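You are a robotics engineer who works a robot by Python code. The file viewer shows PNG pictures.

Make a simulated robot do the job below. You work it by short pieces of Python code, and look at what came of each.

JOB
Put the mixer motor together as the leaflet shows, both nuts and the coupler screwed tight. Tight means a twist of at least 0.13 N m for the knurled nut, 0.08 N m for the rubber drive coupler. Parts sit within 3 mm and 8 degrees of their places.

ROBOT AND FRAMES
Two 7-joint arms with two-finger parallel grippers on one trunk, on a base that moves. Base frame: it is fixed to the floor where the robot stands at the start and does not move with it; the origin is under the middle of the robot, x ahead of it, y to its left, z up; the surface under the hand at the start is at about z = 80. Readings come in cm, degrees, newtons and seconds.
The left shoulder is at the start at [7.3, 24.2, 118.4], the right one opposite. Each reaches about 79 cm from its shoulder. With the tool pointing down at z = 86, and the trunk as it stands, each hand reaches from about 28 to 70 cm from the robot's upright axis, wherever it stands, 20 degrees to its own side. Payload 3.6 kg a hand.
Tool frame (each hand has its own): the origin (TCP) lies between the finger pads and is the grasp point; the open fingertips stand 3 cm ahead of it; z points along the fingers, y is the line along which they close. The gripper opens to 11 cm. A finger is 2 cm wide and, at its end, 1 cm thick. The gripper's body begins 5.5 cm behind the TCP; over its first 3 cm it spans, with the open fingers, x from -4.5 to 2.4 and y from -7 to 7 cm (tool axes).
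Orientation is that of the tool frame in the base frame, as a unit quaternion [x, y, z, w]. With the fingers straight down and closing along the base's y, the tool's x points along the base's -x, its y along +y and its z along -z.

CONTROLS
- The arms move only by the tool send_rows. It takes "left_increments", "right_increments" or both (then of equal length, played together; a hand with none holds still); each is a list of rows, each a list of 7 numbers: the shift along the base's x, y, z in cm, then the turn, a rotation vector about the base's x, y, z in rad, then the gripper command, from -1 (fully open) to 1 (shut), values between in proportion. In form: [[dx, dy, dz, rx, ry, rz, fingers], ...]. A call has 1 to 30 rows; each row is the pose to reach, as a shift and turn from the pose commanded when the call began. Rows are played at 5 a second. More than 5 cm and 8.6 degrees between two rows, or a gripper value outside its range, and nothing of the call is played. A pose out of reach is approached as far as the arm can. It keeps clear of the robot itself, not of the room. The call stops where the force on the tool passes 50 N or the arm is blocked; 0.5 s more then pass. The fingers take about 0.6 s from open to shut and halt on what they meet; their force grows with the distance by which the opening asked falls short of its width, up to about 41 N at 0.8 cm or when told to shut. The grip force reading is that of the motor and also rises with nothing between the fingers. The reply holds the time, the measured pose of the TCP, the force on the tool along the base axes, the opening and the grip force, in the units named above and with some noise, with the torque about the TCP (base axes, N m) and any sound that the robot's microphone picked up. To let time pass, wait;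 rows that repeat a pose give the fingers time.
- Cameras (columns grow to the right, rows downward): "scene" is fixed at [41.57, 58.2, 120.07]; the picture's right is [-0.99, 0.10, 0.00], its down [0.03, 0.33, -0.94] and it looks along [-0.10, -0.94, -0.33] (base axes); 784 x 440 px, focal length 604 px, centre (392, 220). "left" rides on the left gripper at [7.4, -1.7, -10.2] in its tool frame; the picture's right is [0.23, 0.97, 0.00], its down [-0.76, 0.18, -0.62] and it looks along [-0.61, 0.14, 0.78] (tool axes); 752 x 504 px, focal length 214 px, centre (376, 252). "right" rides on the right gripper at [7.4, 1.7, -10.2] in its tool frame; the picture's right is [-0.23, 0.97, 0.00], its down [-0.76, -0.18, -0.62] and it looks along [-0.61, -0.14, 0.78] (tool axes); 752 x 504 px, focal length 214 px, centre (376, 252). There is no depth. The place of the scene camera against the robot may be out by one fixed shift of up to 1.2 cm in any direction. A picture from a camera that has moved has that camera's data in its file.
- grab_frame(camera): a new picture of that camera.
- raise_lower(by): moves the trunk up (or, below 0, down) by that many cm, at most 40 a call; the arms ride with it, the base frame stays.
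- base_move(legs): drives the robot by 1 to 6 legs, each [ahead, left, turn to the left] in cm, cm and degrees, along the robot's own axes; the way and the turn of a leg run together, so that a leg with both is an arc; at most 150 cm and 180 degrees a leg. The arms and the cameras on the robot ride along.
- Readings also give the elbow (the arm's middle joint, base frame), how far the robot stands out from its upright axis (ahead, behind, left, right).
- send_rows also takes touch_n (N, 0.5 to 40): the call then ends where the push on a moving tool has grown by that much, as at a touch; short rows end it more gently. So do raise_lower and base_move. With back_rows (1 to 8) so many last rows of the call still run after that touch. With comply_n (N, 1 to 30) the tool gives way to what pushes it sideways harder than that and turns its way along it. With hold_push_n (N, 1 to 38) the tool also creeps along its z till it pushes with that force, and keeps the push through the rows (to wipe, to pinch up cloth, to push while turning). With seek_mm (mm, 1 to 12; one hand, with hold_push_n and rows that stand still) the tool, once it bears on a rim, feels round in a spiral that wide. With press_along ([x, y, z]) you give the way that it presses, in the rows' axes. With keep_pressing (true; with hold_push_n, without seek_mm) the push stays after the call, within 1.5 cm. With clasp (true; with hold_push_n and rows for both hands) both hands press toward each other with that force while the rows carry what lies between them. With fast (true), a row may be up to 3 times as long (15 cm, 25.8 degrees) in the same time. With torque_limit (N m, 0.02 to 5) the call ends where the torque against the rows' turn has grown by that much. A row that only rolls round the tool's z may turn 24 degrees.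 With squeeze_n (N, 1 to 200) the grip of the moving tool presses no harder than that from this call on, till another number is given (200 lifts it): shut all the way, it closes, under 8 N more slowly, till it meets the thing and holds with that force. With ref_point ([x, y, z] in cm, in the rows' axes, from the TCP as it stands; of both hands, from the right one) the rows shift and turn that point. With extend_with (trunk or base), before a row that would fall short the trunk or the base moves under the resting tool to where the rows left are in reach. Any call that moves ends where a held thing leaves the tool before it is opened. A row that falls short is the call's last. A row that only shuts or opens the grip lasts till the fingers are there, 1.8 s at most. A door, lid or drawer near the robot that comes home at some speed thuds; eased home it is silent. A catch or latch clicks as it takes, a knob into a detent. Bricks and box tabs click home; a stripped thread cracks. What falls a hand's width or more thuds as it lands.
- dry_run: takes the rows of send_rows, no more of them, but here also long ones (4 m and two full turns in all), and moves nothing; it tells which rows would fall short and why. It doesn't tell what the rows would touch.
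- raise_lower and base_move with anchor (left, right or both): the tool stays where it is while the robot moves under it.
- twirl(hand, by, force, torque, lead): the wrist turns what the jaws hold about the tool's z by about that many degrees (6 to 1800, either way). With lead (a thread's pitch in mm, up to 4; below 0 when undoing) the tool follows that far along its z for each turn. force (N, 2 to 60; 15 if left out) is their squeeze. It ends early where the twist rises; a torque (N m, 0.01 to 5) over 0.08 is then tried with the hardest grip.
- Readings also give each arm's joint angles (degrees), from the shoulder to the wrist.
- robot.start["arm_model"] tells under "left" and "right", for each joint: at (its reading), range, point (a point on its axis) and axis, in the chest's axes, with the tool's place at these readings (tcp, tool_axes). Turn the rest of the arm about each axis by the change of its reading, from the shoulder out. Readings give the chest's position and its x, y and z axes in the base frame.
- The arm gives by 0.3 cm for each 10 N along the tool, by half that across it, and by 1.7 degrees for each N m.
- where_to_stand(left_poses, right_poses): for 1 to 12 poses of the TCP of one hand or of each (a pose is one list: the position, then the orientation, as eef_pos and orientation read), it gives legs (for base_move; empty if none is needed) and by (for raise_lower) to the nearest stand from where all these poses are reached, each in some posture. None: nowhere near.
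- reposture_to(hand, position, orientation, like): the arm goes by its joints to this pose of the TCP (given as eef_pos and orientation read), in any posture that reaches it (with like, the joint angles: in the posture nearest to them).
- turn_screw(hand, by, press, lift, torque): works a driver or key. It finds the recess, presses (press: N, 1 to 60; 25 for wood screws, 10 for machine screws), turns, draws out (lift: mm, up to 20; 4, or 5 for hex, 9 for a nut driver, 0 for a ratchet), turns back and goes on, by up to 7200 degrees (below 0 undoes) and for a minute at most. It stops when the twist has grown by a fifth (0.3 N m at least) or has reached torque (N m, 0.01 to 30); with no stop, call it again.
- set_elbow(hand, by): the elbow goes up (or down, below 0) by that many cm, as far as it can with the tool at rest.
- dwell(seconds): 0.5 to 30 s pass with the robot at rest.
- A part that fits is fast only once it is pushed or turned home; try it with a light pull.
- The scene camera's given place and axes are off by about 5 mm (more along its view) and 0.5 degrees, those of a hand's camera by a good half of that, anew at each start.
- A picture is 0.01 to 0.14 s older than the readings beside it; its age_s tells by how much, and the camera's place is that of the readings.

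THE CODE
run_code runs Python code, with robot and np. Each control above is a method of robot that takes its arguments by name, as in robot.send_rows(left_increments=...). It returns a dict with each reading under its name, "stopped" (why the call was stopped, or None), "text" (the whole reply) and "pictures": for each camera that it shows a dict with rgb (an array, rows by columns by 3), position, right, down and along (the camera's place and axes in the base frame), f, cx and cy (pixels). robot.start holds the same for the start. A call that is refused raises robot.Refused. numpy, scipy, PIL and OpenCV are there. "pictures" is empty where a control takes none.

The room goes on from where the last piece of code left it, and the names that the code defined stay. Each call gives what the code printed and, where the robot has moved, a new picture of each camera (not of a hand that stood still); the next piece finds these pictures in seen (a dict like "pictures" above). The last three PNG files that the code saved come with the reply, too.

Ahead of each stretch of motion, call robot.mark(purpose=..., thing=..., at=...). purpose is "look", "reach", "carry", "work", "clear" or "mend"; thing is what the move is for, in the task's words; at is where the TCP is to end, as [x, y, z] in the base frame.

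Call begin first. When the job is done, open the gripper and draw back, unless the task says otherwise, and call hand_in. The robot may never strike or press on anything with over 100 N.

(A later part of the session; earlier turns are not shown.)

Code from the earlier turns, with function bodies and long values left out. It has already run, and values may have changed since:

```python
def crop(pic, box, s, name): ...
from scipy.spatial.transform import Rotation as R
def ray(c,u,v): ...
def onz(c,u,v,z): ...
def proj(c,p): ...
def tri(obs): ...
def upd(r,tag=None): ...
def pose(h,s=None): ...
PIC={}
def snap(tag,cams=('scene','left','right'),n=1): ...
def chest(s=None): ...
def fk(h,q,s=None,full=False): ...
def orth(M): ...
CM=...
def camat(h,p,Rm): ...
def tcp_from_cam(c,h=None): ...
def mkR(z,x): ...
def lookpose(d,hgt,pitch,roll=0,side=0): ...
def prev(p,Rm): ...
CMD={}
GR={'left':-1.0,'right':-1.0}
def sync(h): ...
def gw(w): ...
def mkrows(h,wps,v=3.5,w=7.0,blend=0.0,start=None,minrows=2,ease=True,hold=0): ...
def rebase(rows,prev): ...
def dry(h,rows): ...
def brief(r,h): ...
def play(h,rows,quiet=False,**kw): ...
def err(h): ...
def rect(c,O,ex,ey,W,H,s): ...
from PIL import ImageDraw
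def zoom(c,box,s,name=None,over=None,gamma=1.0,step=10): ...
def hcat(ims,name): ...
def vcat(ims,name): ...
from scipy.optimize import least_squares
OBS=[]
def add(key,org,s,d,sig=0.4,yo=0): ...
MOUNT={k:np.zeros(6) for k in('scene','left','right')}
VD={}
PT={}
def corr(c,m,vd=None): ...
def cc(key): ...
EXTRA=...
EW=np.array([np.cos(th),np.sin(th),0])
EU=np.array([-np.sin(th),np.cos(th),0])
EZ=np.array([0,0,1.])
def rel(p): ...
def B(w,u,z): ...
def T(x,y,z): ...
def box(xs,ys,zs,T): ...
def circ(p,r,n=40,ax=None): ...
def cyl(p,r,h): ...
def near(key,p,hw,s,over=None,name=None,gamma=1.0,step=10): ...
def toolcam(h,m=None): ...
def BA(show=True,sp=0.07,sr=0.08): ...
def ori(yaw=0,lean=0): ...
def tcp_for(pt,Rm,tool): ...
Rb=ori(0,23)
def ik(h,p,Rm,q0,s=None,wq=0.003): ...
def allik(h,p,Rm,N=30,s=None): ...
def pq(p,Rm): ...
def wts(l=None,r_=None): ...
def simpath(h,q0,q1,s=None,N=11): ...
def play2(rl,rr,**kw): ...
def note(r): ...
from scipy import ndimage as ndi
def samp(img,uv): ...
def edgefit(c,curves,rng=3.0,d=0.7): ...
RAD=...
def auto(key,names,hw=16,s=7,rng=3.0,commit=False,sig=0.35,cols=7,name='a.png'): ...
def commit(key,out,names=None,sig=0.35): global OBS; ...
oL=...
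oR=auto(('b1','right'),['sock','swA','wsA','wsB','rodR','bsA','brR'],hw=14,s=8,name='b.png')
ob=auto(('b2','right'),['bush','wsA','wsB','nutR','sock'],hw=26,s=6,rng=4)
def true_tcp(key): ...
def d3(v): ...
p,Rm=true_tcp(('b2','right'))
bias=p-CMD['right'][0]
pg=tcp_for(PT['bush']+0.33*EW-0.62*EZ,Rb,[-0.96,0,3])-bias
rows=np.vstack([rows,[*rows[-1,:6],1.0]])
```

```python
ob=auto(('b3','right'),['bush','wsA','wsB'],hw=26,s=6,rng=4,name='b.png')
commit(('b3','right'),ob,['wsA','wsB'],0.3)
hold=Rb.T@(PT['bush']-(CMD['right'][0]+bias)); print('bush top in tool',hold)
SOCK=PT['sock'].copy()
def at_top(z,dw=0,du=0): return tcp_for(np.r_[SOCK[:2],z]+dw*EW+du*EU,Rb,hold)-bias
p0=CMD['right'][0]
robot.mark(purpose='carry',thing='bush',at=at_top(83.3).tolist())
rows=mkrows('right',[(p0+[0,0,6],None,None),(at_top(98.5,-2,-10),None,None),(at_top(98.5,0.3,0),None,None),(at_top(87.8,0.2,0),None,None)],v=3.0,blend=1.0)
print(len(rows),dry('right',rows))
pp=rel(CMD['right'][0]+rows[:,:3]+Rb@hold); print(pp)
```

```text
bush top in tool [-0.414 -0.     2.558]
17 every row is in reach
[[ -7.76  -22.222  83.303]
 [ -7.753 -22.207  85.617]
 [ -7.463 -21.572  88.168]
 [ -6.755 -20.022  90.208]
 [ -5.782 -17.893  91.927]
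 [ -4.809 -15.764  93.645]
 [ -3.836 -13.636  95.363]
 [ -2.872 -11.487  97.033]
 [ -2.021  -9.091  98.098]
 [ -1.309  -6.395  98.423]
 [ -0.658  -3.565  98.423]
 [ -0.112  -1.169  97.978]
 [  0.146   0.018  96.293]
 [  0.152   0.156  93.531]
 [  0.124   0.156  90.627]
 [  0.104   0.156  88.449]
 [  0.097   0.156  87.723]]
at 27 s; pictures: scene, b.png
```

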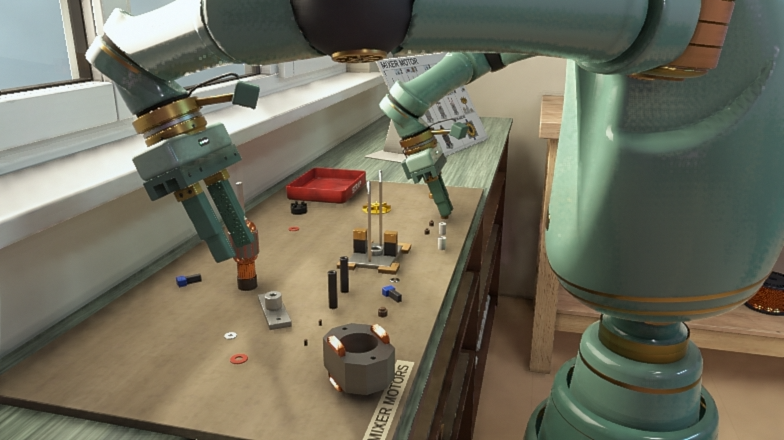

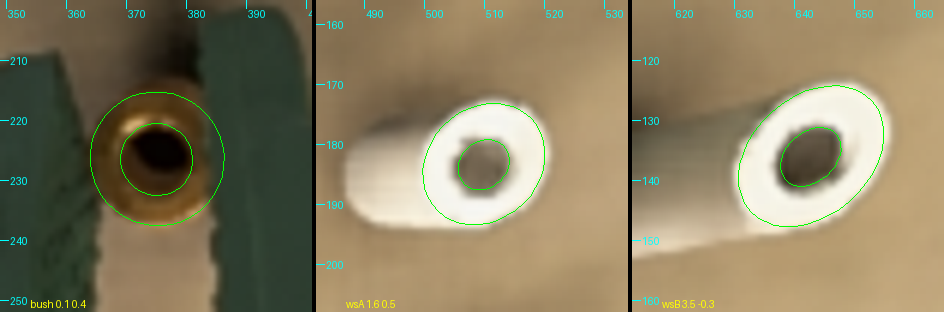

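```python
def boxpts(xs,ys,zs,st=0.25):
    g=[np.linspace(a,b,max(2,int(abs(b-a)/st)+1)) for a,b in(xs,ys,zs)]
    Pn=np.array(np.meshgrid(*g,indexing='ij')).reshape(3,-1).T
    m=np.zeros(len(Pn),bool)
    for k,(a,b) in enumerate((xs,ys,zs)): m|=np.isclose(Pn[:,k],a)|np.isclose(Pn[:,k],b)
    return Pn[m]
_fix={}
def handpts(h,wd):
    if h not in _fix:
        cy=CM[h][0][1]
        a=np.linspace(0,2*np.pi,60); fl=np.vstack([np.c_[3.7*np.cos(a),3.7*np.sin(a),0*a+z] for z in(-10.5,-11.5,-13,-15)])
        _fix[h]={'body':boxpts((-2.4,2.4),(-7.3,7.3),(-10.5,-5.5),0.3),'conn':boxpts((-4.5,-2.4),(-2.5,2.5),(-9.5,-5.5),0.3),'cam':boxpts((6.0,9.6),(cy-2.3,cy+2.3),(-13.5,-9.6),0.4),'brk':boxpts((3,6.5),(cy-1.5,cy+1.5),(-13.3,-11.3),0.4),'flange':fl}
    d=dict(_fix[h]); o=wd/2
    d['tip']=np.vstack([boxpts((-1,1),(s*o,s*(o+1.0)),(0.4,3),0.15) for s in(-1,1)])
    d['fing']=np.vstack([boxpts((-1.05,1.05),(s*o,s*(o+1.7)),(-4,0.5),0.2) for s in(-1,1)])
    d['carr']=np.vstack([boxpts((-1.35,1.35),(s*o,s*(o+2.3)),(-5.5,-3.9),0.25) for s in(-1,1)])
    return d
OBST={}
def sdf(ob,q):
    if ob[0]=='cyl':
        _,w,u,r_,z0,z1=ob; a=np.hypot(q[:,0]-w,q[:,1]-u)-r_; b=np.maximum(z0-q[:,2],q[:,2]-z1)
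        return np.where((a>0)|(b>0),np.hypot(np.maximum(a,0),np.maximum(b,0)),np.maximum(a,b))
    _,lo,hi=ob; dd=np.maximum(np.array(lo)-q,q-np.array(hi)); return np.where(dd.max(1)>0,np.linalg.norm(np.maximum(dd,0),axis=1),dd.max(1))
def cylat(n_,r_,z1=None,z0=81): w,u,z=rel(PT[n_]); return ('cyl',w,u,r_,z0,z1 or z)
OBST.update(rodL=('cyl',0,3.4,0.22,81,94.62),rodR=('cyl',0,-3.4,0.22,81,94.62),holdN=('box',(-3.58,-0.7,81),(-1.53,0.7,85.68)),holdF=('box',(1.5,-0.7,81),(3.53,0.7,85.68)),
  plate=('box',(-4.6,-5.6,81),(4.6,5.6,81.78)),sock=('cyl',0,0,1.15,81,82.6),rotor=cylat('rotor',0.4),rotorB=cylat('rotor',2.0,91.3),bsA=cylat('bsA',0.6),bsB=cylat('bsB',0.6),wsA=cylat('wsA',0.6),wsB=cylat('wsB',0.6),
  stator=('cyl',-7.0,33.2,4.6,81,86.5),boss=cylat('boss',1.0),tray=('box',(12.8,-42,81),(26.2,-25,84)),fan=cylat('fan',2.7),coup=cylat('coup',1.5,83),nutL=cylat('nutL',1.0),nutR=cylat('nutR',1.0),mat=('box',(-14,-48,70),(35,45,80.96)))
def clear(h,rows,wd=None,skip=(),lim=1.5,start=None,sub=2):
    p0,R0=start or CMD[h]; rows=np.vstack([np.r_[np.zeros(6),GR[h]],rows]); best={}
    ts=np.arange(0,len(rows)-1+1e-6,1/sub)
    for t in ts:
        i=min(int(t),len(rows)-2); f_=t-i; rw=rows[i]*(1-f_)+rows[i+1]*f_
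        p=p0+rw[:3]; Rm=R.from_rotvec(rw[3:6]).as_matrix()@R0
        w_=max((1-rw[6])*5.5,wd or 0)
        for part,pts in handpts(h,round(w_,2)).items():
            q=rel(p+pts@Rm.T)
            for n_,ob in OBST.items():
                if n_ in skip: continue
                if sdf(ob,q[:1])[0]>22: continue
                d=sdf(ob,q).min()
                if d<lim and d<best.get((n_,part),(9,))[0]: best[n_,part]=(round(float(d),2),float(t))
    return sorted([(v[0],k,v[1]) for k,v in best.items()])
print(clear('right',rows,1.5))
print(clear('right',mkrows('right',[(at_top(83.3),None,None)],start=(at_top(87.8),Rb)),1.5,start=(at_top(87.8),Rb)))
r=play('right',rows); print(err('right'))
o=snap('b4',n=4)
ov=cyl(SOCK,1.15,0.8)+[circ(SOCK,0.85)]
tp=CMD['right'][0]+bias+Rb@hold
ov2=[(k,(255,0,0)) for k in cyl(tp,0.8,1.5)]
hcat([near(('b4','right'),SOCK,(65,50),7,ov+ov2),near(('b4','scene'),SOCK+[0,0,3],(35,44),8,ov+ov2)],'a.png')
```

```text
[(0.57, ('rodL', 'fing'), 14.5), (0.8, ('rodL', 'carr'), 17.0), (0.84, ('mat', 'tip'), 0.0), (0.89, ('rodR', 'fing'), 17.0), (0.9, ('rodR', 'carr'), 17.0), (1.27, ('rodL', 'tip'), 14.0)]
[(-0.06, ('holdF', 'fing'), 4.0), (-0.05, ('holdN', 'tip'), 2.0), (-0.01, ('sock', 'tip'), 4.0), (0.22, ('holdF', 'tip'), 3.0), (0.25, ('rodL', 'body'), 4.0), (0.25, ('rodR', 'body'), 4.0), (0.57, ('rodL', 'fing'), 0.0), (0.6, ('rodL', 'carr'), 0.0), (0.72, ('rodR', 'carr'), 0.0), (0.81, ('plate', 'tip'), 4.0), (0.88, ('holdN', 'fing'), 4.0), (0.89, ('rodR', 'fing'), 4.0), (1.27, ('rodL', 'tip'), 0.0)]
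t=30.7 right pos [35.79, -31.63, 90.31] F [0.3, -0.4, -0.6] T [0.0, 0.02, 0.0] w 1.51 gf 9.5 | stopped: None | right joints allow a turn about the tool's z of: [90.0, -310.0]
(array([ 0.098, -0.057,  0.066]), array([ 0.041,  0.322, -0.155]))
at 31 s; pictures: scene, right, a.png
```

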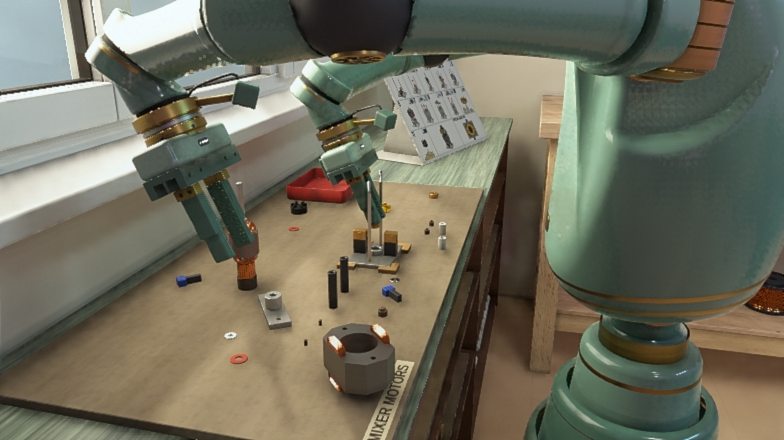

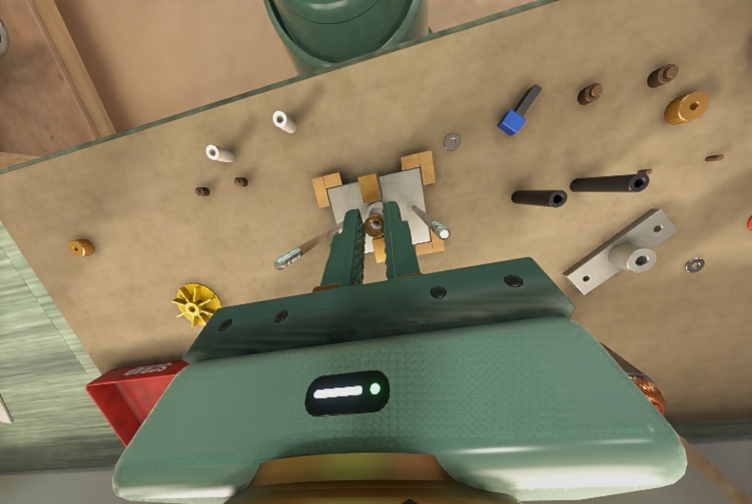

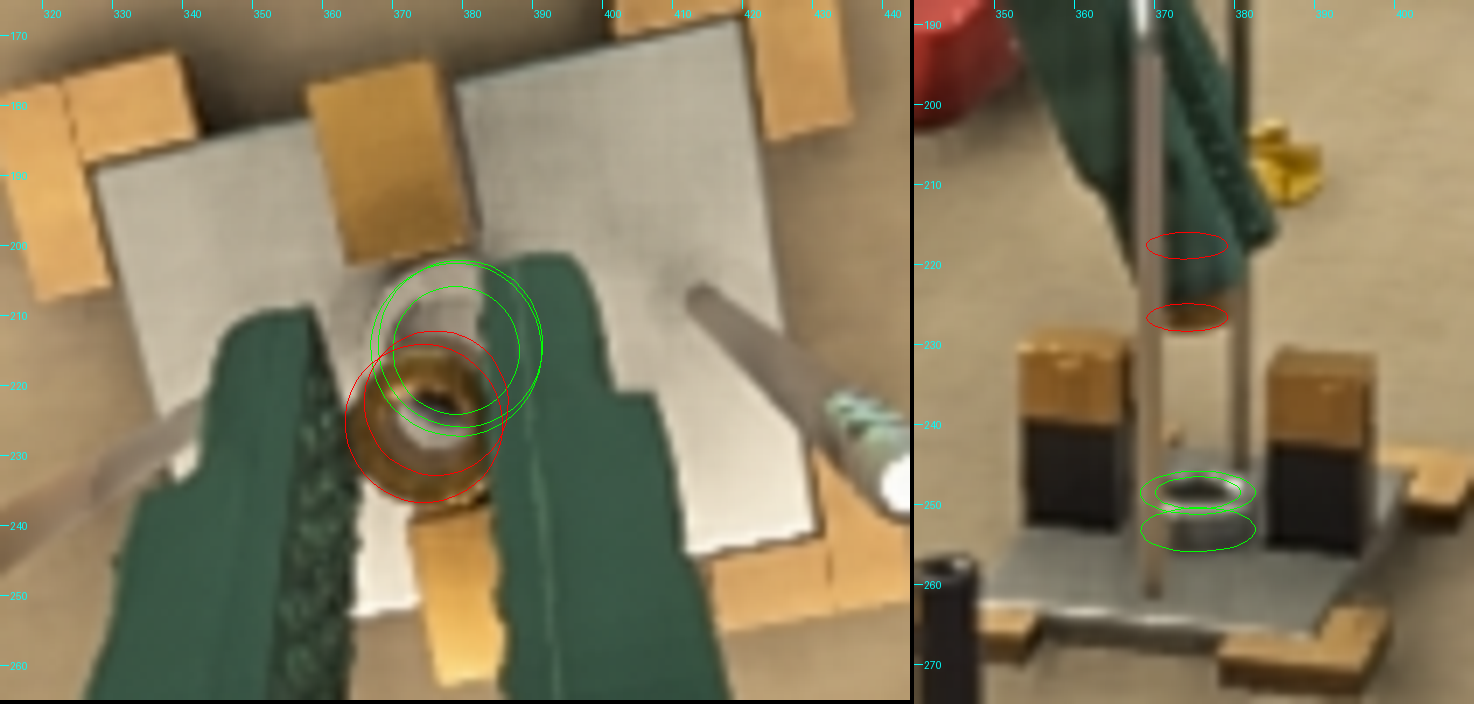

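```python
k=('b4','right')
ob=auto(k,['wsA','wsB','nutR','swA','bsA','bsB','nutL','boss','brL','brR','swB','fan'],hw=18,s=7,rng=4,name='a.png',cols=6)
commit(k,ob,sig=0.35)
add(k,(314,165),7,dict(pNR=(93,169),pNL=(738,20),pFL=(820,534),hNR=(306,88),hNL=(432,60),hFL=(469,245),hFR=(346,267),gNR=(410,522),gFR=(443,687)),sig=0.35)
def jigc(Q,M,V):
    c=Q['sock'][:2]; r_=[]
    for a,b in(('rodL','rodR'),('pNR','pFL'),('pNL','pFR'),('hNR','gFL'),('hNL','gFR'),('hFL','gNR'),('hFR','gNL')): r_+=list(((Q[a]+Q[b])[:2]/2-c)/0.015)
    for a in('hNL','hFL','hFR','gFL','gFR','gNR','gNL'): r_.append((Q[a][2]-Q['hNR'][2])/0.02)
    return np.array(r_)
EXTRA.append(jigc)
s=BA()
for n_ in('sock','rodL','rodR','hNR','hNL','hFL','hFR','pNR','pNL','rwA','rwB'): print(n_,rel(PT[n_]))
p,Rm=true_tcp(k); bias=p-CMD['right'][0]; print('bias',d3(bias),np.degrees(d3(R.from_matrix(Rm@CMD['right'][1].T).as_rotvec())))
c=cc(k); tp=p+Rm@hold; sh=edgefit(c,[circ(tp,0.8),circ(tp,0.43)],2); print(sh)
tp2=onz(c,*(proj(c,tp)+sh),tp[2]); print('bush top - sock',d3(tp-PT['sock']),d3(tp2-PT['sock']))
SOCK=PT['sock'].copy(); ov=cyl(SOCK,1.15,0.8)+[circ(SOCK,0.85)]+[(q,(255,0,0)) for q in cyl(tp,0.8,1.5)+[circ(tp,.43),circ(tp-[0,0,1.5],.43)]]
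hcat([near(k,tp,(26,30),14,ov),near(k,tp,(26,30),14,gamma=0.6)],'b.png')
```

```text
scene [-0.353  1.178  0.442] [-0.034  0.088 -0.213]
left [0.187 0.042 0.229] [0.332 0.079 0.3  ]
right [ 0.068  0.129 -0.111] [-0.013  0.305  0.16 ]
fing [0.96  5.515 2.992]
('S', 'scene') rms 0.32  []
('b1', 'right') rms 0.43 [0.06 0.02 0.06] []
('b2', 'right') rms 0.10 [-0.004  0.021 -0.016] []
('b3', 'right') rms 0.10 [-0.001 -0.025 -0.081] []
('b4', 'right') rms 0.23 [-0.068  0.007 -0.042] []
('base', 'left') rms 0.27 [ 0.045 -0.046 -0.022] [('gNR', [1.0, 0.2])]
('base', 'right') rms 0.27 [-0.018  0.034  0.04 ] []
('start', 'left') rms 0.32 [0.034 0.042 0.058] [('sock', [-0.6, -1.1])]
('start', 'right') rms 0.24 [-0.053  0.01   0.026] []
('w1', 'left') rms 0.19 [-0.    -0.068 -0.02 ] []
sock [ 0.002  0.064 82.614]
rodL [-0.003  3.429 94.643]
rodR [ 0.03  -3.332 94.618]
hNR [-3.48  -0.627 85.669]
hNL [-3.507  0.754 85.664]
hFL [-1.497  0.736 85.668]
hFR [-1.522 -0.635 85.67 ]
pNR [-3.446 -4.362 81.792]
pNL [-3.427  4.493 81.758]
rwA [17.808 -9.206 81.163]
rwB [ 7.303 32.808 81.17 ]
bias [ 0.045 -0.032  0.023] [-0.045  0.315 -0.146]
[0.2 0.8]
bush top - sock [0.126 0.06  5.136] [0.185 0.062 5.136]
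at 31 s; pictures: a.png, b.png
```

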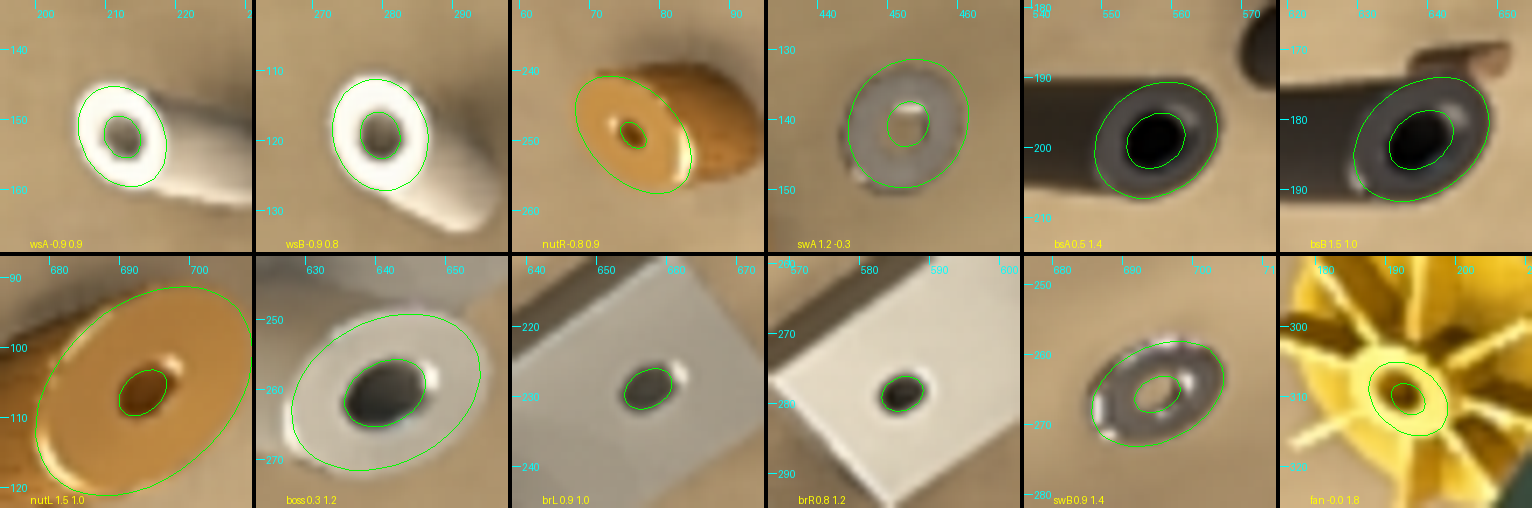

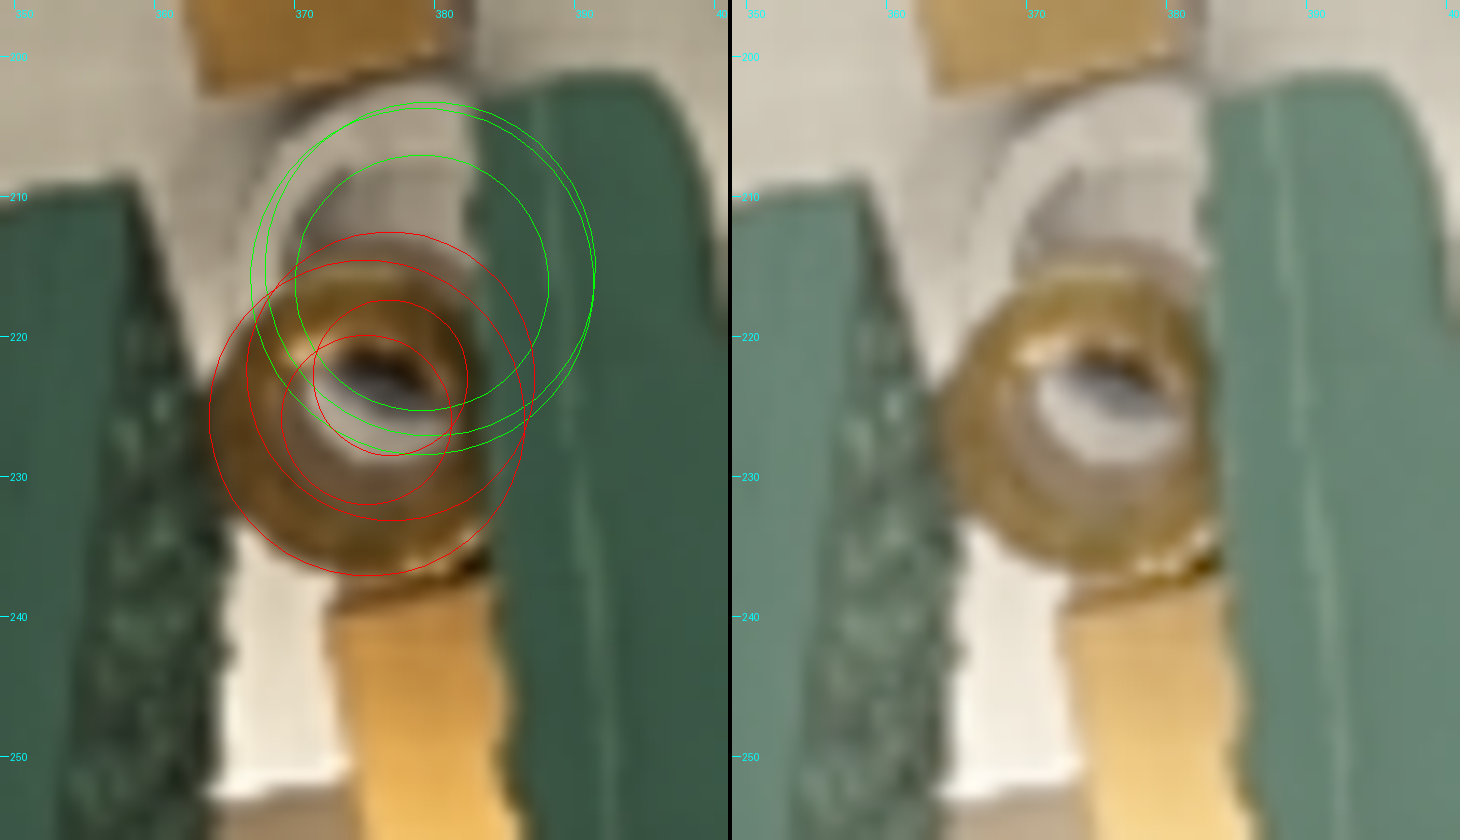

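```python
hold=Rm.T@(tp2-p); print(hold)
off=tp2-SOCK
def shift(h,dw=0,du=0,dz=0): return CMD[h][0]+dw*EW+du*EU+dz*EZ
o3=d3(off)
tgt=shift('right',-o3[0]+0.03,-o3[1],84.3-tp2[2])
rows=mkrows('right',[(shift('right',-0.03,-o3[1],-1.5),None,None),(tgt,None,None)],v=0.5,ease=False)
r=play('right',rows,touch_n=3); print(err('right'))
o=snap('b5',n=4); k=('b5','right')
def landmarks(key,names,rng=4,name='c.png',sig=0.35,hw=14,s=5):
    c=cc(key); ok=[]
    for n_ in names:
        u,v=proj(c,PT[n_])
        if 12<u<740 and 10<v<495: ok.append(n_)
    ob=auto(key,ok,hw=hw,s=s,rng=rng,name=name,cols=12); commit(key,ob,sig=sig); return ob
def fitview(key,sp=0.1,sr=0.08,show=True):
    g=[o for o in OBS if o[0]==key]; c0=PIC[key]; m=MOUNT[key[1]]
    def f(x):
        c=corr(c0,m,x); return np.r_[((proj(c,[PT[o[1]] for o in g])-[[o[2],o[3]] for o in g])/np.array([o[4] for o in g])[:,None]).ravel(),x[:3]/sp,x[3:]/np.radians(sr)]
    s=least_squares(f,np.zeros(6),loss='soft_l1',f_scale=1.5,x_scale='jac'); VD[key]=s.x; c=cc(key)
    if show: print(key,'vd',d3(s.x[:3]),{o[1]:np.round(proj(c,PT[o[1]])-[o[2],o[3]],1).tolist() for o in g})
    return true_tcp(key)
landmarks(k,['wsA','wsB','nutR','swA','bsA','bsB','boss','brL','brR'])
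p,Rm=fitview(k); print('bias',d3(p-CMD['right'][0]))
tp=p+Rm@hold; print(d3(tp-SOCK))
ov=cyl(SOCK,1.15,0.8)[:1]+[circ(SOCK,0.85)]+[(q,(255,0,0)) for q in cyl(tp,0.8,1.5)]
hcat([near(k,tp,(30,36),12,ov),near(k,tp,(30,36),12,gamma=0.6)],'b.png')
hcat([near(('b5','scene'),SOCK+[0,0,1],(30,30),12,ov),near(('b5','left'),SOCK+[0,0,1],(45,45),8,ov)],'a.png')
```

```text
[-0.468  0.002  2.535]
t=32.5 right pos [35.83, -31.55, 86.8] F [0.5, -0.1, -0.8] T [-0.02, 0.02, 0.02] w 1.51 gf 9.6 | stopped: None | right joints allow a turn about the tool's z of: [100.0, -300.0]
(array([0.074, 0.023, 0.129]), array([ 0.041,  0.25 , -0.058]))
('b5', 'right') vd [ 0.075 -0.087 -0.015] {'wsA': [-0.0, -0.1], 'wsB': [0.1, -0.2], 'nutR': [0.1, 0.2], 'swA': [-0.3, -0.3], 'bsA': [0.0, -0.0], 'bsB': [-0.0, 0.3], 'boss': [0.2, 0.1], 'brL': [-0.2, 0.2], 'brR': [-0.0, -0.1]}
bias [ 0.134 -0.041  0.113]
[ 0.121 -0.008  1.775]
at 33 s; pictures: scene, right, c.png, b.png, a.png
```

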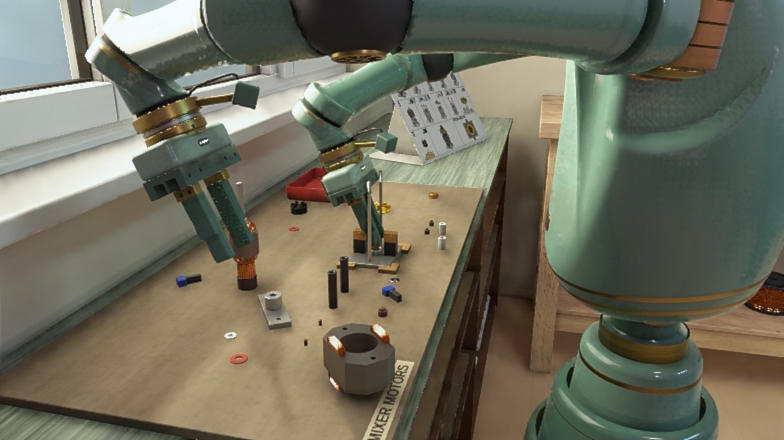

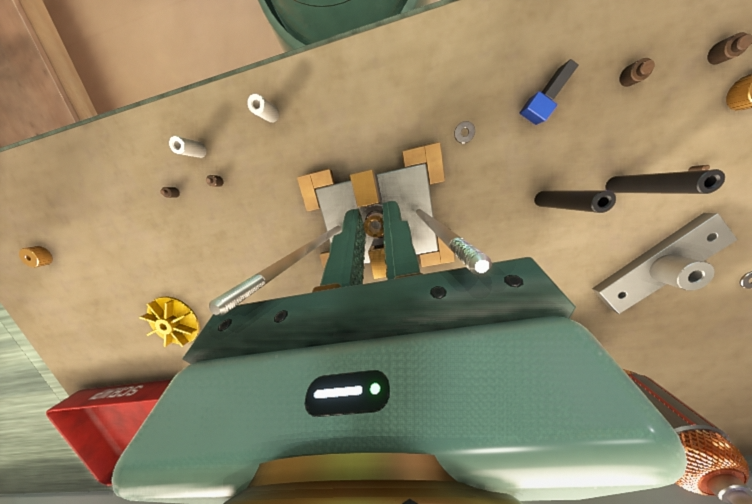

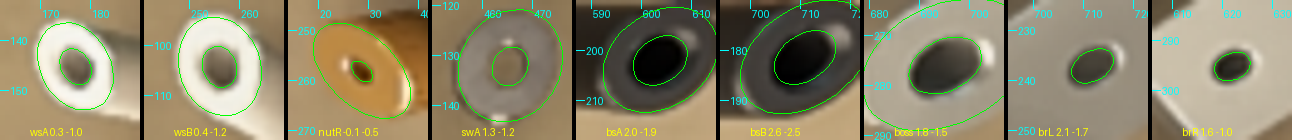

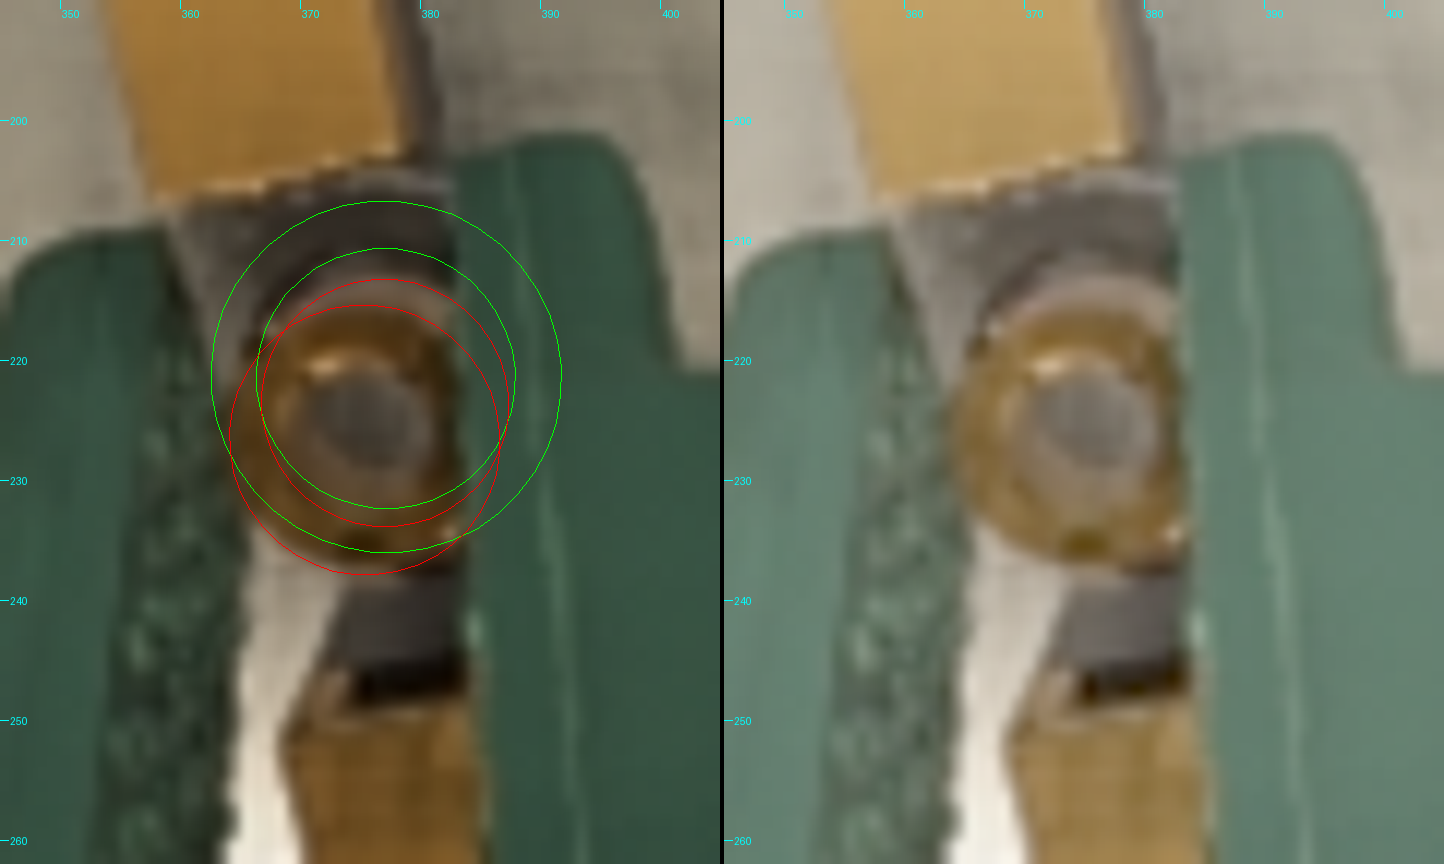

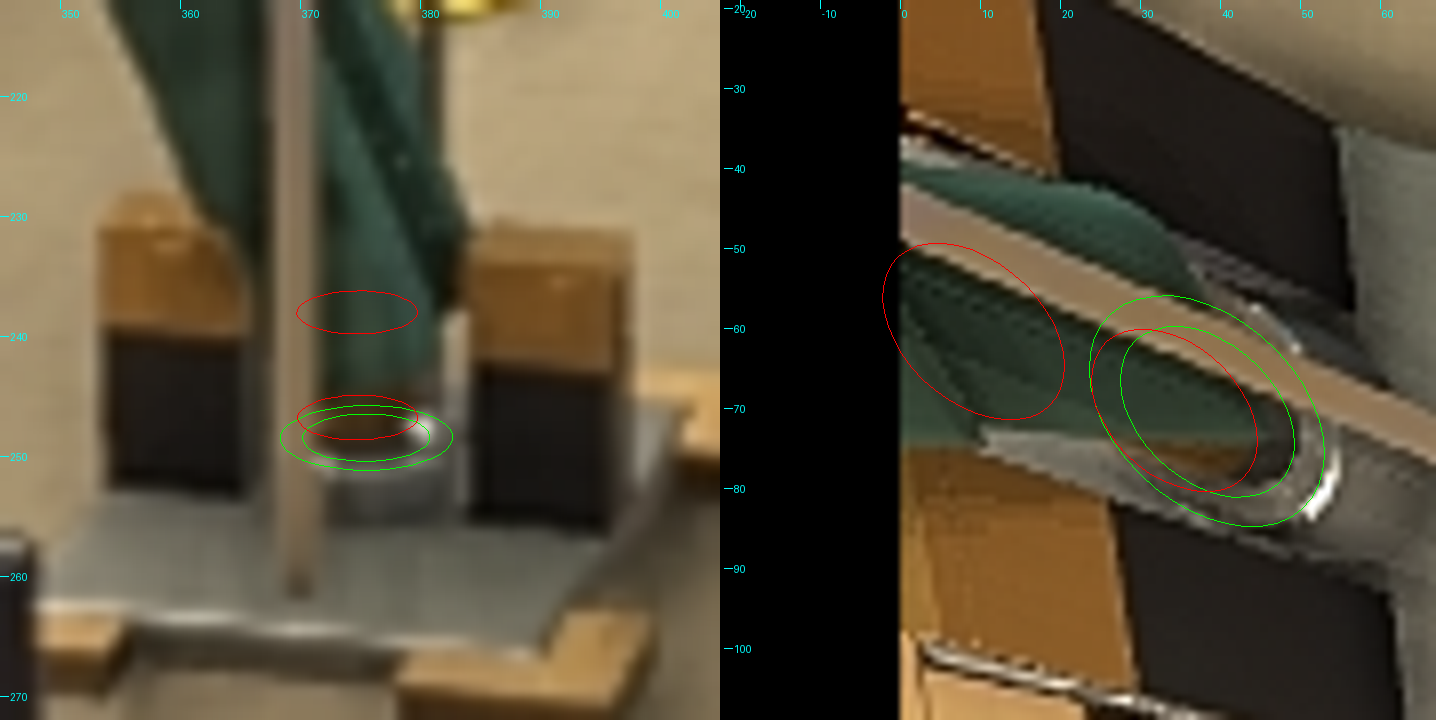

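```python
rows=mkrows('right',[(shift('right',-0.11,0.0,-0.1),None,None),(shift('right',-0.11,0.0,-1.05),None,None)],v=0.15,ease=False)
pb=CMD['right'][0].copy()
r=play('right',rows,touch_n=3); print(d3(CMD['right'][0]-pb),err('right'))
o=snap('b6',n=4); k=('b6','right')
landmarks(k,['wsA','wsB','nutR','swA','bsA','bsB','boss','brL','brR'])
p,Rm=fitview(k); print('bias',d3(p-CMD['right'][0]))
tp=p+Rm@hold; print(d3(tp-SOCK))
ov=cyl(SOCK,1.15,0.8)[:1]+[circ(SOCK,0.85)]+[(q,(255,0,0)) for q in cyl(tp,0.8,1.5)]
hcat([near(k,tp,(30,36),12,ov),near(k,tp,(30,36),12,gamma=0.6)],'b.png')
```

```text
t=34.7 right pos [35.51, -31.7, 86.15] F [0.8, -0.2, -0.8] T [0.05, -0.04, -0.02] w 1.51 gf 9.9 | stopped: stopped in row 8 (right hand): the force on the tool changed by as much as was asked; the commanded pose now lies on the row's line, as far along as the tool got | right joints allow a turn about the tool's z of: [100.0, -300.0] / stopped in row 8 (right hand): the force on the tool changed by as much as was asked; the commanded pose now lies on the row's line, as far along as the tool got
[ 0.041 -0.015 -0.666] (array([0., 0., 0.]), array([0., 0., 0.]))
('b6', 'right') vd [-0.06  -0.038 -0.022] {'wsA': [-0.1, 0.0], 'wsB': [0.0, 0.1], 'nutR': [0.2, 0.0], 'swA': [-0.3, -0.5], 'bsA': [0.3, -0.1], 'bsB': [0.4, 0.1], 'boss': [-0.1, -0.2], 'brL': [-0.4, 0.3], 'brR': [-0.2, 0.1]}
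bias [-0.075 -0.032 -0.026]
[-0.046 -0.014  0.97 ]
at 35 s; pictures: scene, right, c.png, b.png
```

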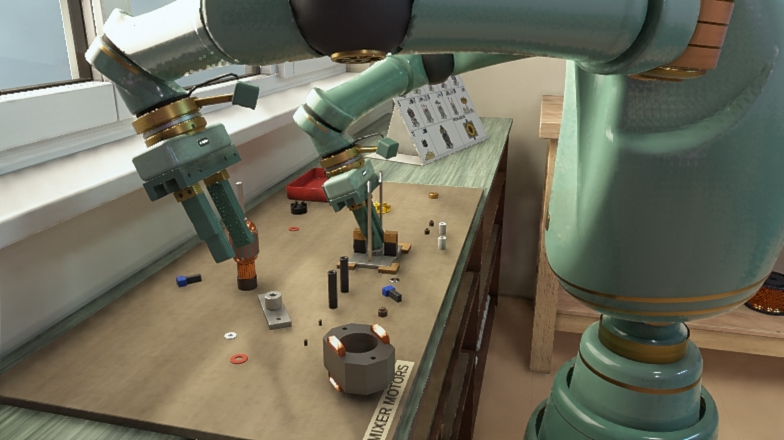

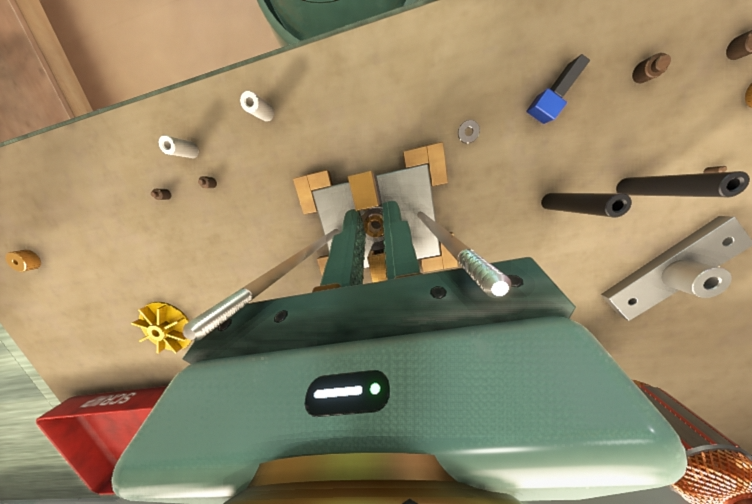

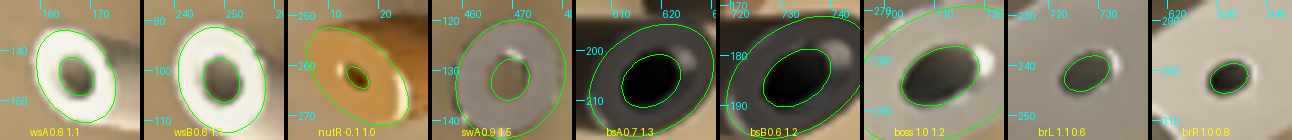

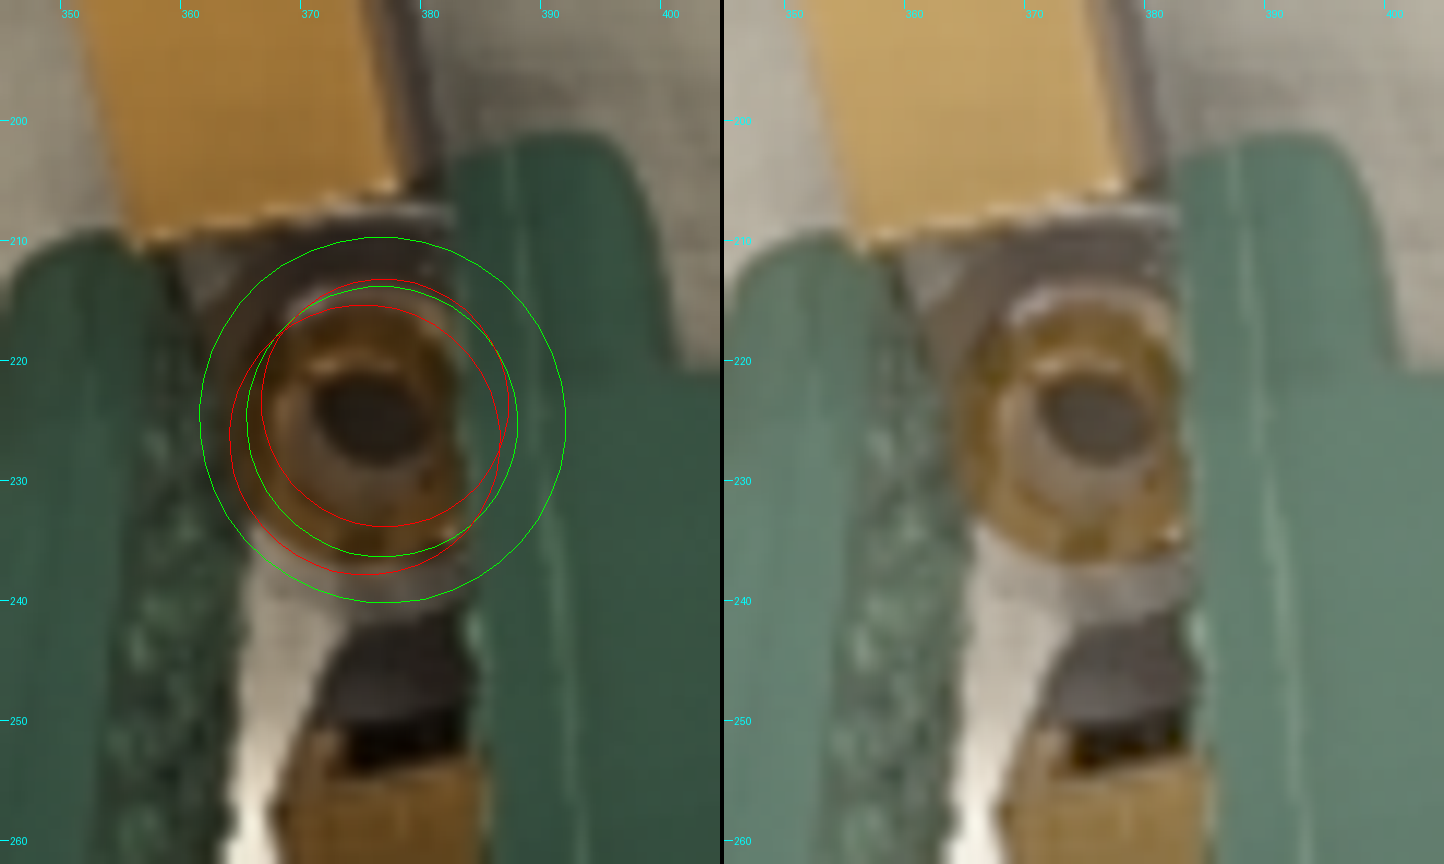

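```python
robot.mark(purpose='work',thing='bush',at=shift('right',0,0,-0.3).tolist())
rows=mkrows('right',[(shift('right',0.04,0.0,-0.55),None,None)],v=0.08,ease=False,hold=2)
pb=CMD['right'][0].copy()
r=play('right',rows,touch_n=8); print(d3(CMD['right'][0]-pb),err('right'))
o=snap('b7',n=4); k=('b7','right')
landmarks(k,['wsA','wsB','nutR','swA','bsA','bsB','boss','brL','brR'])
p,Rm=fitview(k); print('bias',d3(p-CMD['right'][0]))
tp=p+Rm@hold; print(d3(tp-SOCK))
ov=cyl(SOCK,1.15,0.8)[:1]+[circ(SOCK,0.85)]+[(q,(255,0,0)) for q in cyl(tp,0.8,1.5)]
hcat([near(k,tp,(30,36),12,ov),near(k,tp,(30,36),12,gamma=0.6)],'b.png')
```

```text
t=36.4 right pos [35.7, -31.65, 86.11] F [-0.8, 0.0, 1.4] T [-0.01, 0.02, -0.01] w 1.51 gf 10.3 | stopped: stopped in row 6 (right hand): the force on the tool changed by as much as was asked; the commanded pose now lies on the row's line, as far along as the tool got | right joints allow a turn about the tool's z of: [100.0, -300.0] / stopped in row 6 (right hand): the force on the tool changed by as much as was asked; the commanded pose now lies on the row's line, as far along as the tool got
[-0.002  0.054  0.082] (array([0., 0., 0.]), array([0., 0., 0.]))
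('b7', 'right') vd [-0.018 -0.109 -0.127] {'wsA': [-0.1, -0.1], 'wsB': [0.2, 0.1], 'nutR': [0.2, 0.1], 'swA': [-0.5, -0.3], 'bsA': [-0.1, 0.2], 'bsB': [1.2, -0.2], 'boss': [-0.1, -0.2], 'brL': [-0.5, 0.5], 'brR': [-0.0, 0.1]}
bias [-0.024 -0.096 -0.13 ]
[-0.002 -0.024  0.949]
at 36 s; pictures: scene, c.png, b.png
```

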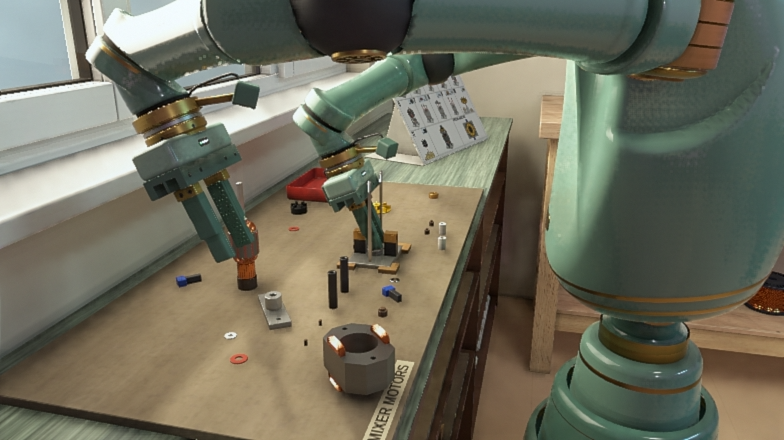

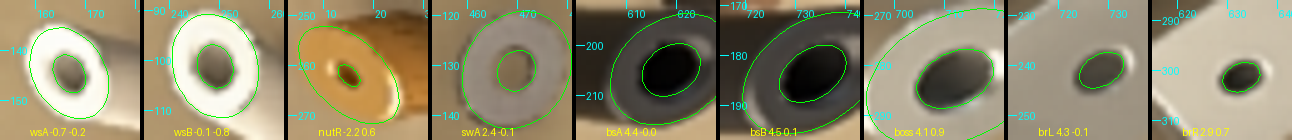

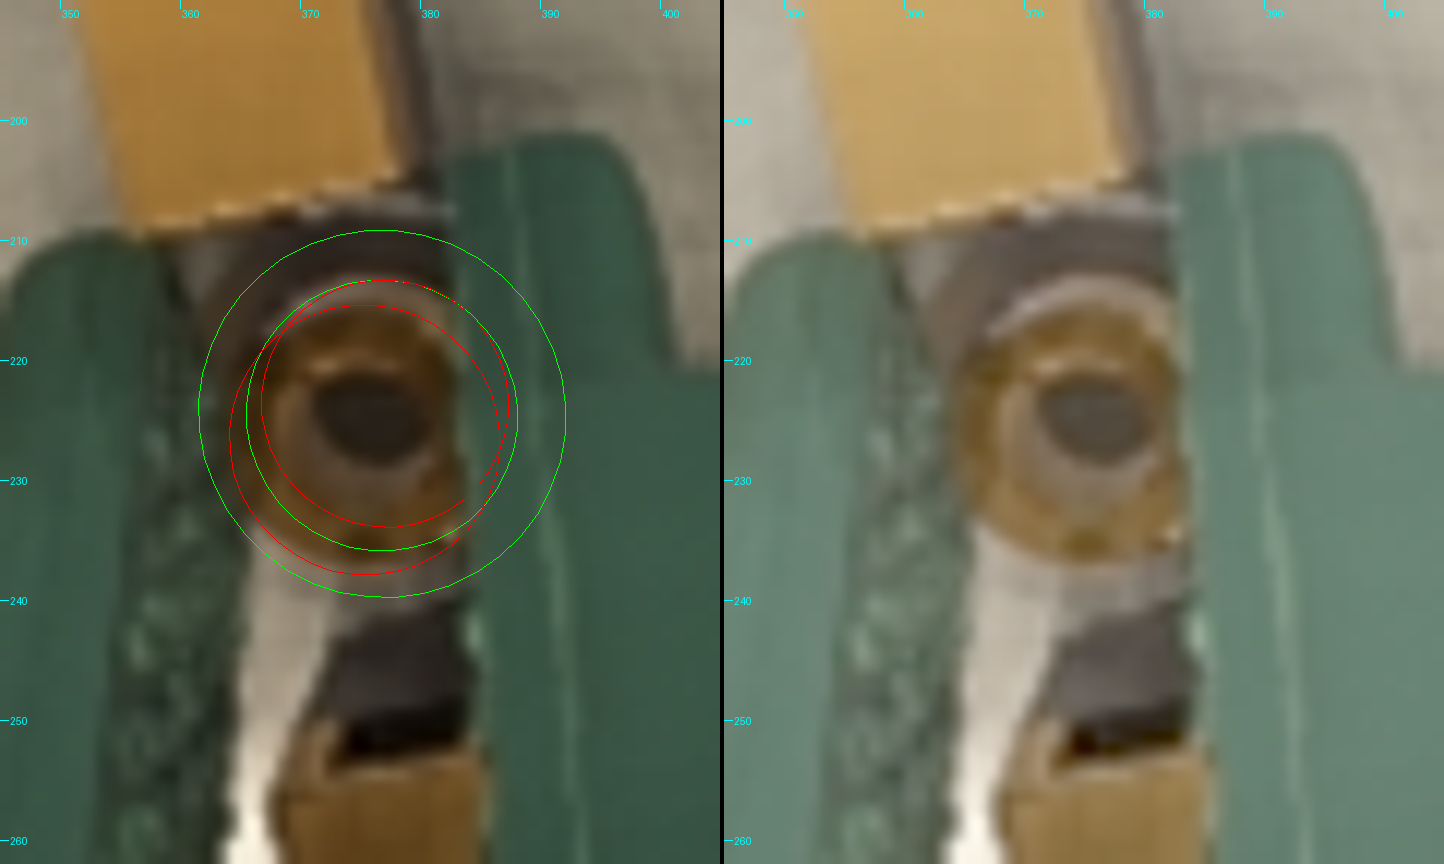

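```python
rows=mkrows('right',[(shift('right',0.0,0.0,-0.28),None,None)],v=0.14,ease=False,hold=4)
r=play('right',rows); print(r['text'])
F=np.array(r['right_contact_force']);Tq=np.array(r['right_torque']); print(d3(F),d3(Tq))
o=snap('b8',n=4); k=('b8','right')
landmarks(k,['wsA','wsB','nutR','swA','bsA','bsB','boss','brL','brR'],rng=5)
p,Rm=fitview(k,sr=0.15); print('bias',d3(p-CMD['right'][0]))
tp=p+Rm@hold; print(d3(tp-SOCK),'tcp',rel(p))
for nm,pt in dict(bush=B(0,0.06,82.3),holdF_l=B(1.5,.75,85.67),holdF_r=B(1.5,-.63,85.67),rodL=B(0.2,3.43,94.6),rodR=B(0.2,-3.33,94.6)).items(): print(nm,d3(np.cross((pt-p)/100,F)))
print(clear('right',np.array([[0,0,0,0,0,0,1.]]),1.5,start=(p,Rm)))
ov=cyl(SOCK,1.15,0.8)[:1]+[circ(SOCK,0.85)]+[(q,(255,0,0)) for q in cyl(tp,0.8,1.5)]
hcat([near(('b8','scene'),SOCK+[0,0,7],(45,62),8),near(('b8','left'),SOCK+[0,0,1],(45,45),8,ov)],'a.png')
```

```text
t=37.9 right pos [35.68, -31.67, 86.1] F [0.2, -0.6, 9.5] T [-0.01, 0.05, 0.0] w 1.51 gf 9.9 | stopped: None | right joints allow a turn about the tool's z of: [100.0, -300.0]
clock: 37.9
left_eef_pos: [53.21, -3.3, 97.19]
left_orientation: [0.165, 0.964, 0.036, -0.204]
left_contact_force: [0.2, 0.5, 0.3]
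left_mean force: [0.05, -0.14, 0.22]
left_torque: [0.0, 0.03, -0.02]
left_gripper_width: 3.41
left_gripper_force: 0.1
left_joint angles: [104.6, 45.5, -107.6, 76.3, 151.9, -123.2, 72.0]
left_elbow: [40.16, 13.43, 120.26]
right_eef_pos: [35.68, -31.67, 86.1]
right_orientation: [0.167, 0.965, 0.034, -0.198]
right_contact_force: [0.2, -0.6, 9.5]
right_mean force: [-0.2, -0.78, 9.24]
right_torque: [-0.01, 0.05, 0.0]
right_gripper_width: 1.51
right_gripper_force: 9.9
right_joint angles: [85.2, 6.5, -99.0, 74.6, 133.6, -102.7, 98.8]
right_elbow: [22.93, -53.98, 110.57]
right joints allow a turn about the tool's z of: [100.0, -300.0]
trunk travel left (down, up): [-30.0, 46.3]
robot x, y, heading: [-4.61, -17.99, -19.6]
stands out: [62.9, 29.6, 51.6, 31.5]
chest position: [0.64, -19.68, 118.7]
chest axes: [[0.932, -0.3312, -0.1474], [0.3349, 0.9423, -0.0001], [0.1389, -0.0493, 0.9891]]
[ 0.389 -0.499  9.5  ] [-0.026  0.044  0.   ]
('b8', 'right') vd [-0.019 -0.108 -0.126] {'wsA': [0.0, 0.1], 'wsB': [0.2, 0.0], 'nutR': [0.1, 0.1], 'swA': [-0.4, -0.5], 'bsA': [-0.2, 0.1], 'bsB': [0.6, -0.2], 'boss': [-0.0, -0.0], 'brL': [-0.5, 0.5], 'brR': [-0.0, 0.0]}
bias [-0.03  -0.117  0.144]
[-0.005 -0.042  0.942] tcp [ 0.569  0.016 86.07 ]
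bush [-0.015  0.039  0.003]
holdF_l [ 0.068 -0.09  -0.007]
holdF_r [-0.063 -0.09  -0.002]
rodL [ 0.367  0.068 -0.011]
rodR [-0.275  0.068  0.015]
[(0.03, ('holdN', 'tip'), 1.0), (0.04, ('holdF', 'fing'), 1.0), (0.18, ('holdF', 'tip'), 1.0), (0.31, ('rodR', 'body'), 0.0), (0.32, ('sock', 'tip'), 1.0), (0.33, ('rodL', 'body'), 1.0), (0.71, ('rodL', 'fing'), 0.0), (0.71, ('rodR', 'carr'), 0.0), (0.72, ('rodL', 'carr'), 1.0), (0.75, ('rodR', 'fing'), 1.0), (1.0, ('holdN', 'fing'), 1.0), (1.14, ('plate', 'tip'), 1.0), (1.41, ('rodL', 'tip'), 0.0), (1.45, ('rodR', 'tip'), 1.0)]
at 38 s; pictures: scene, c.png, a.png
```

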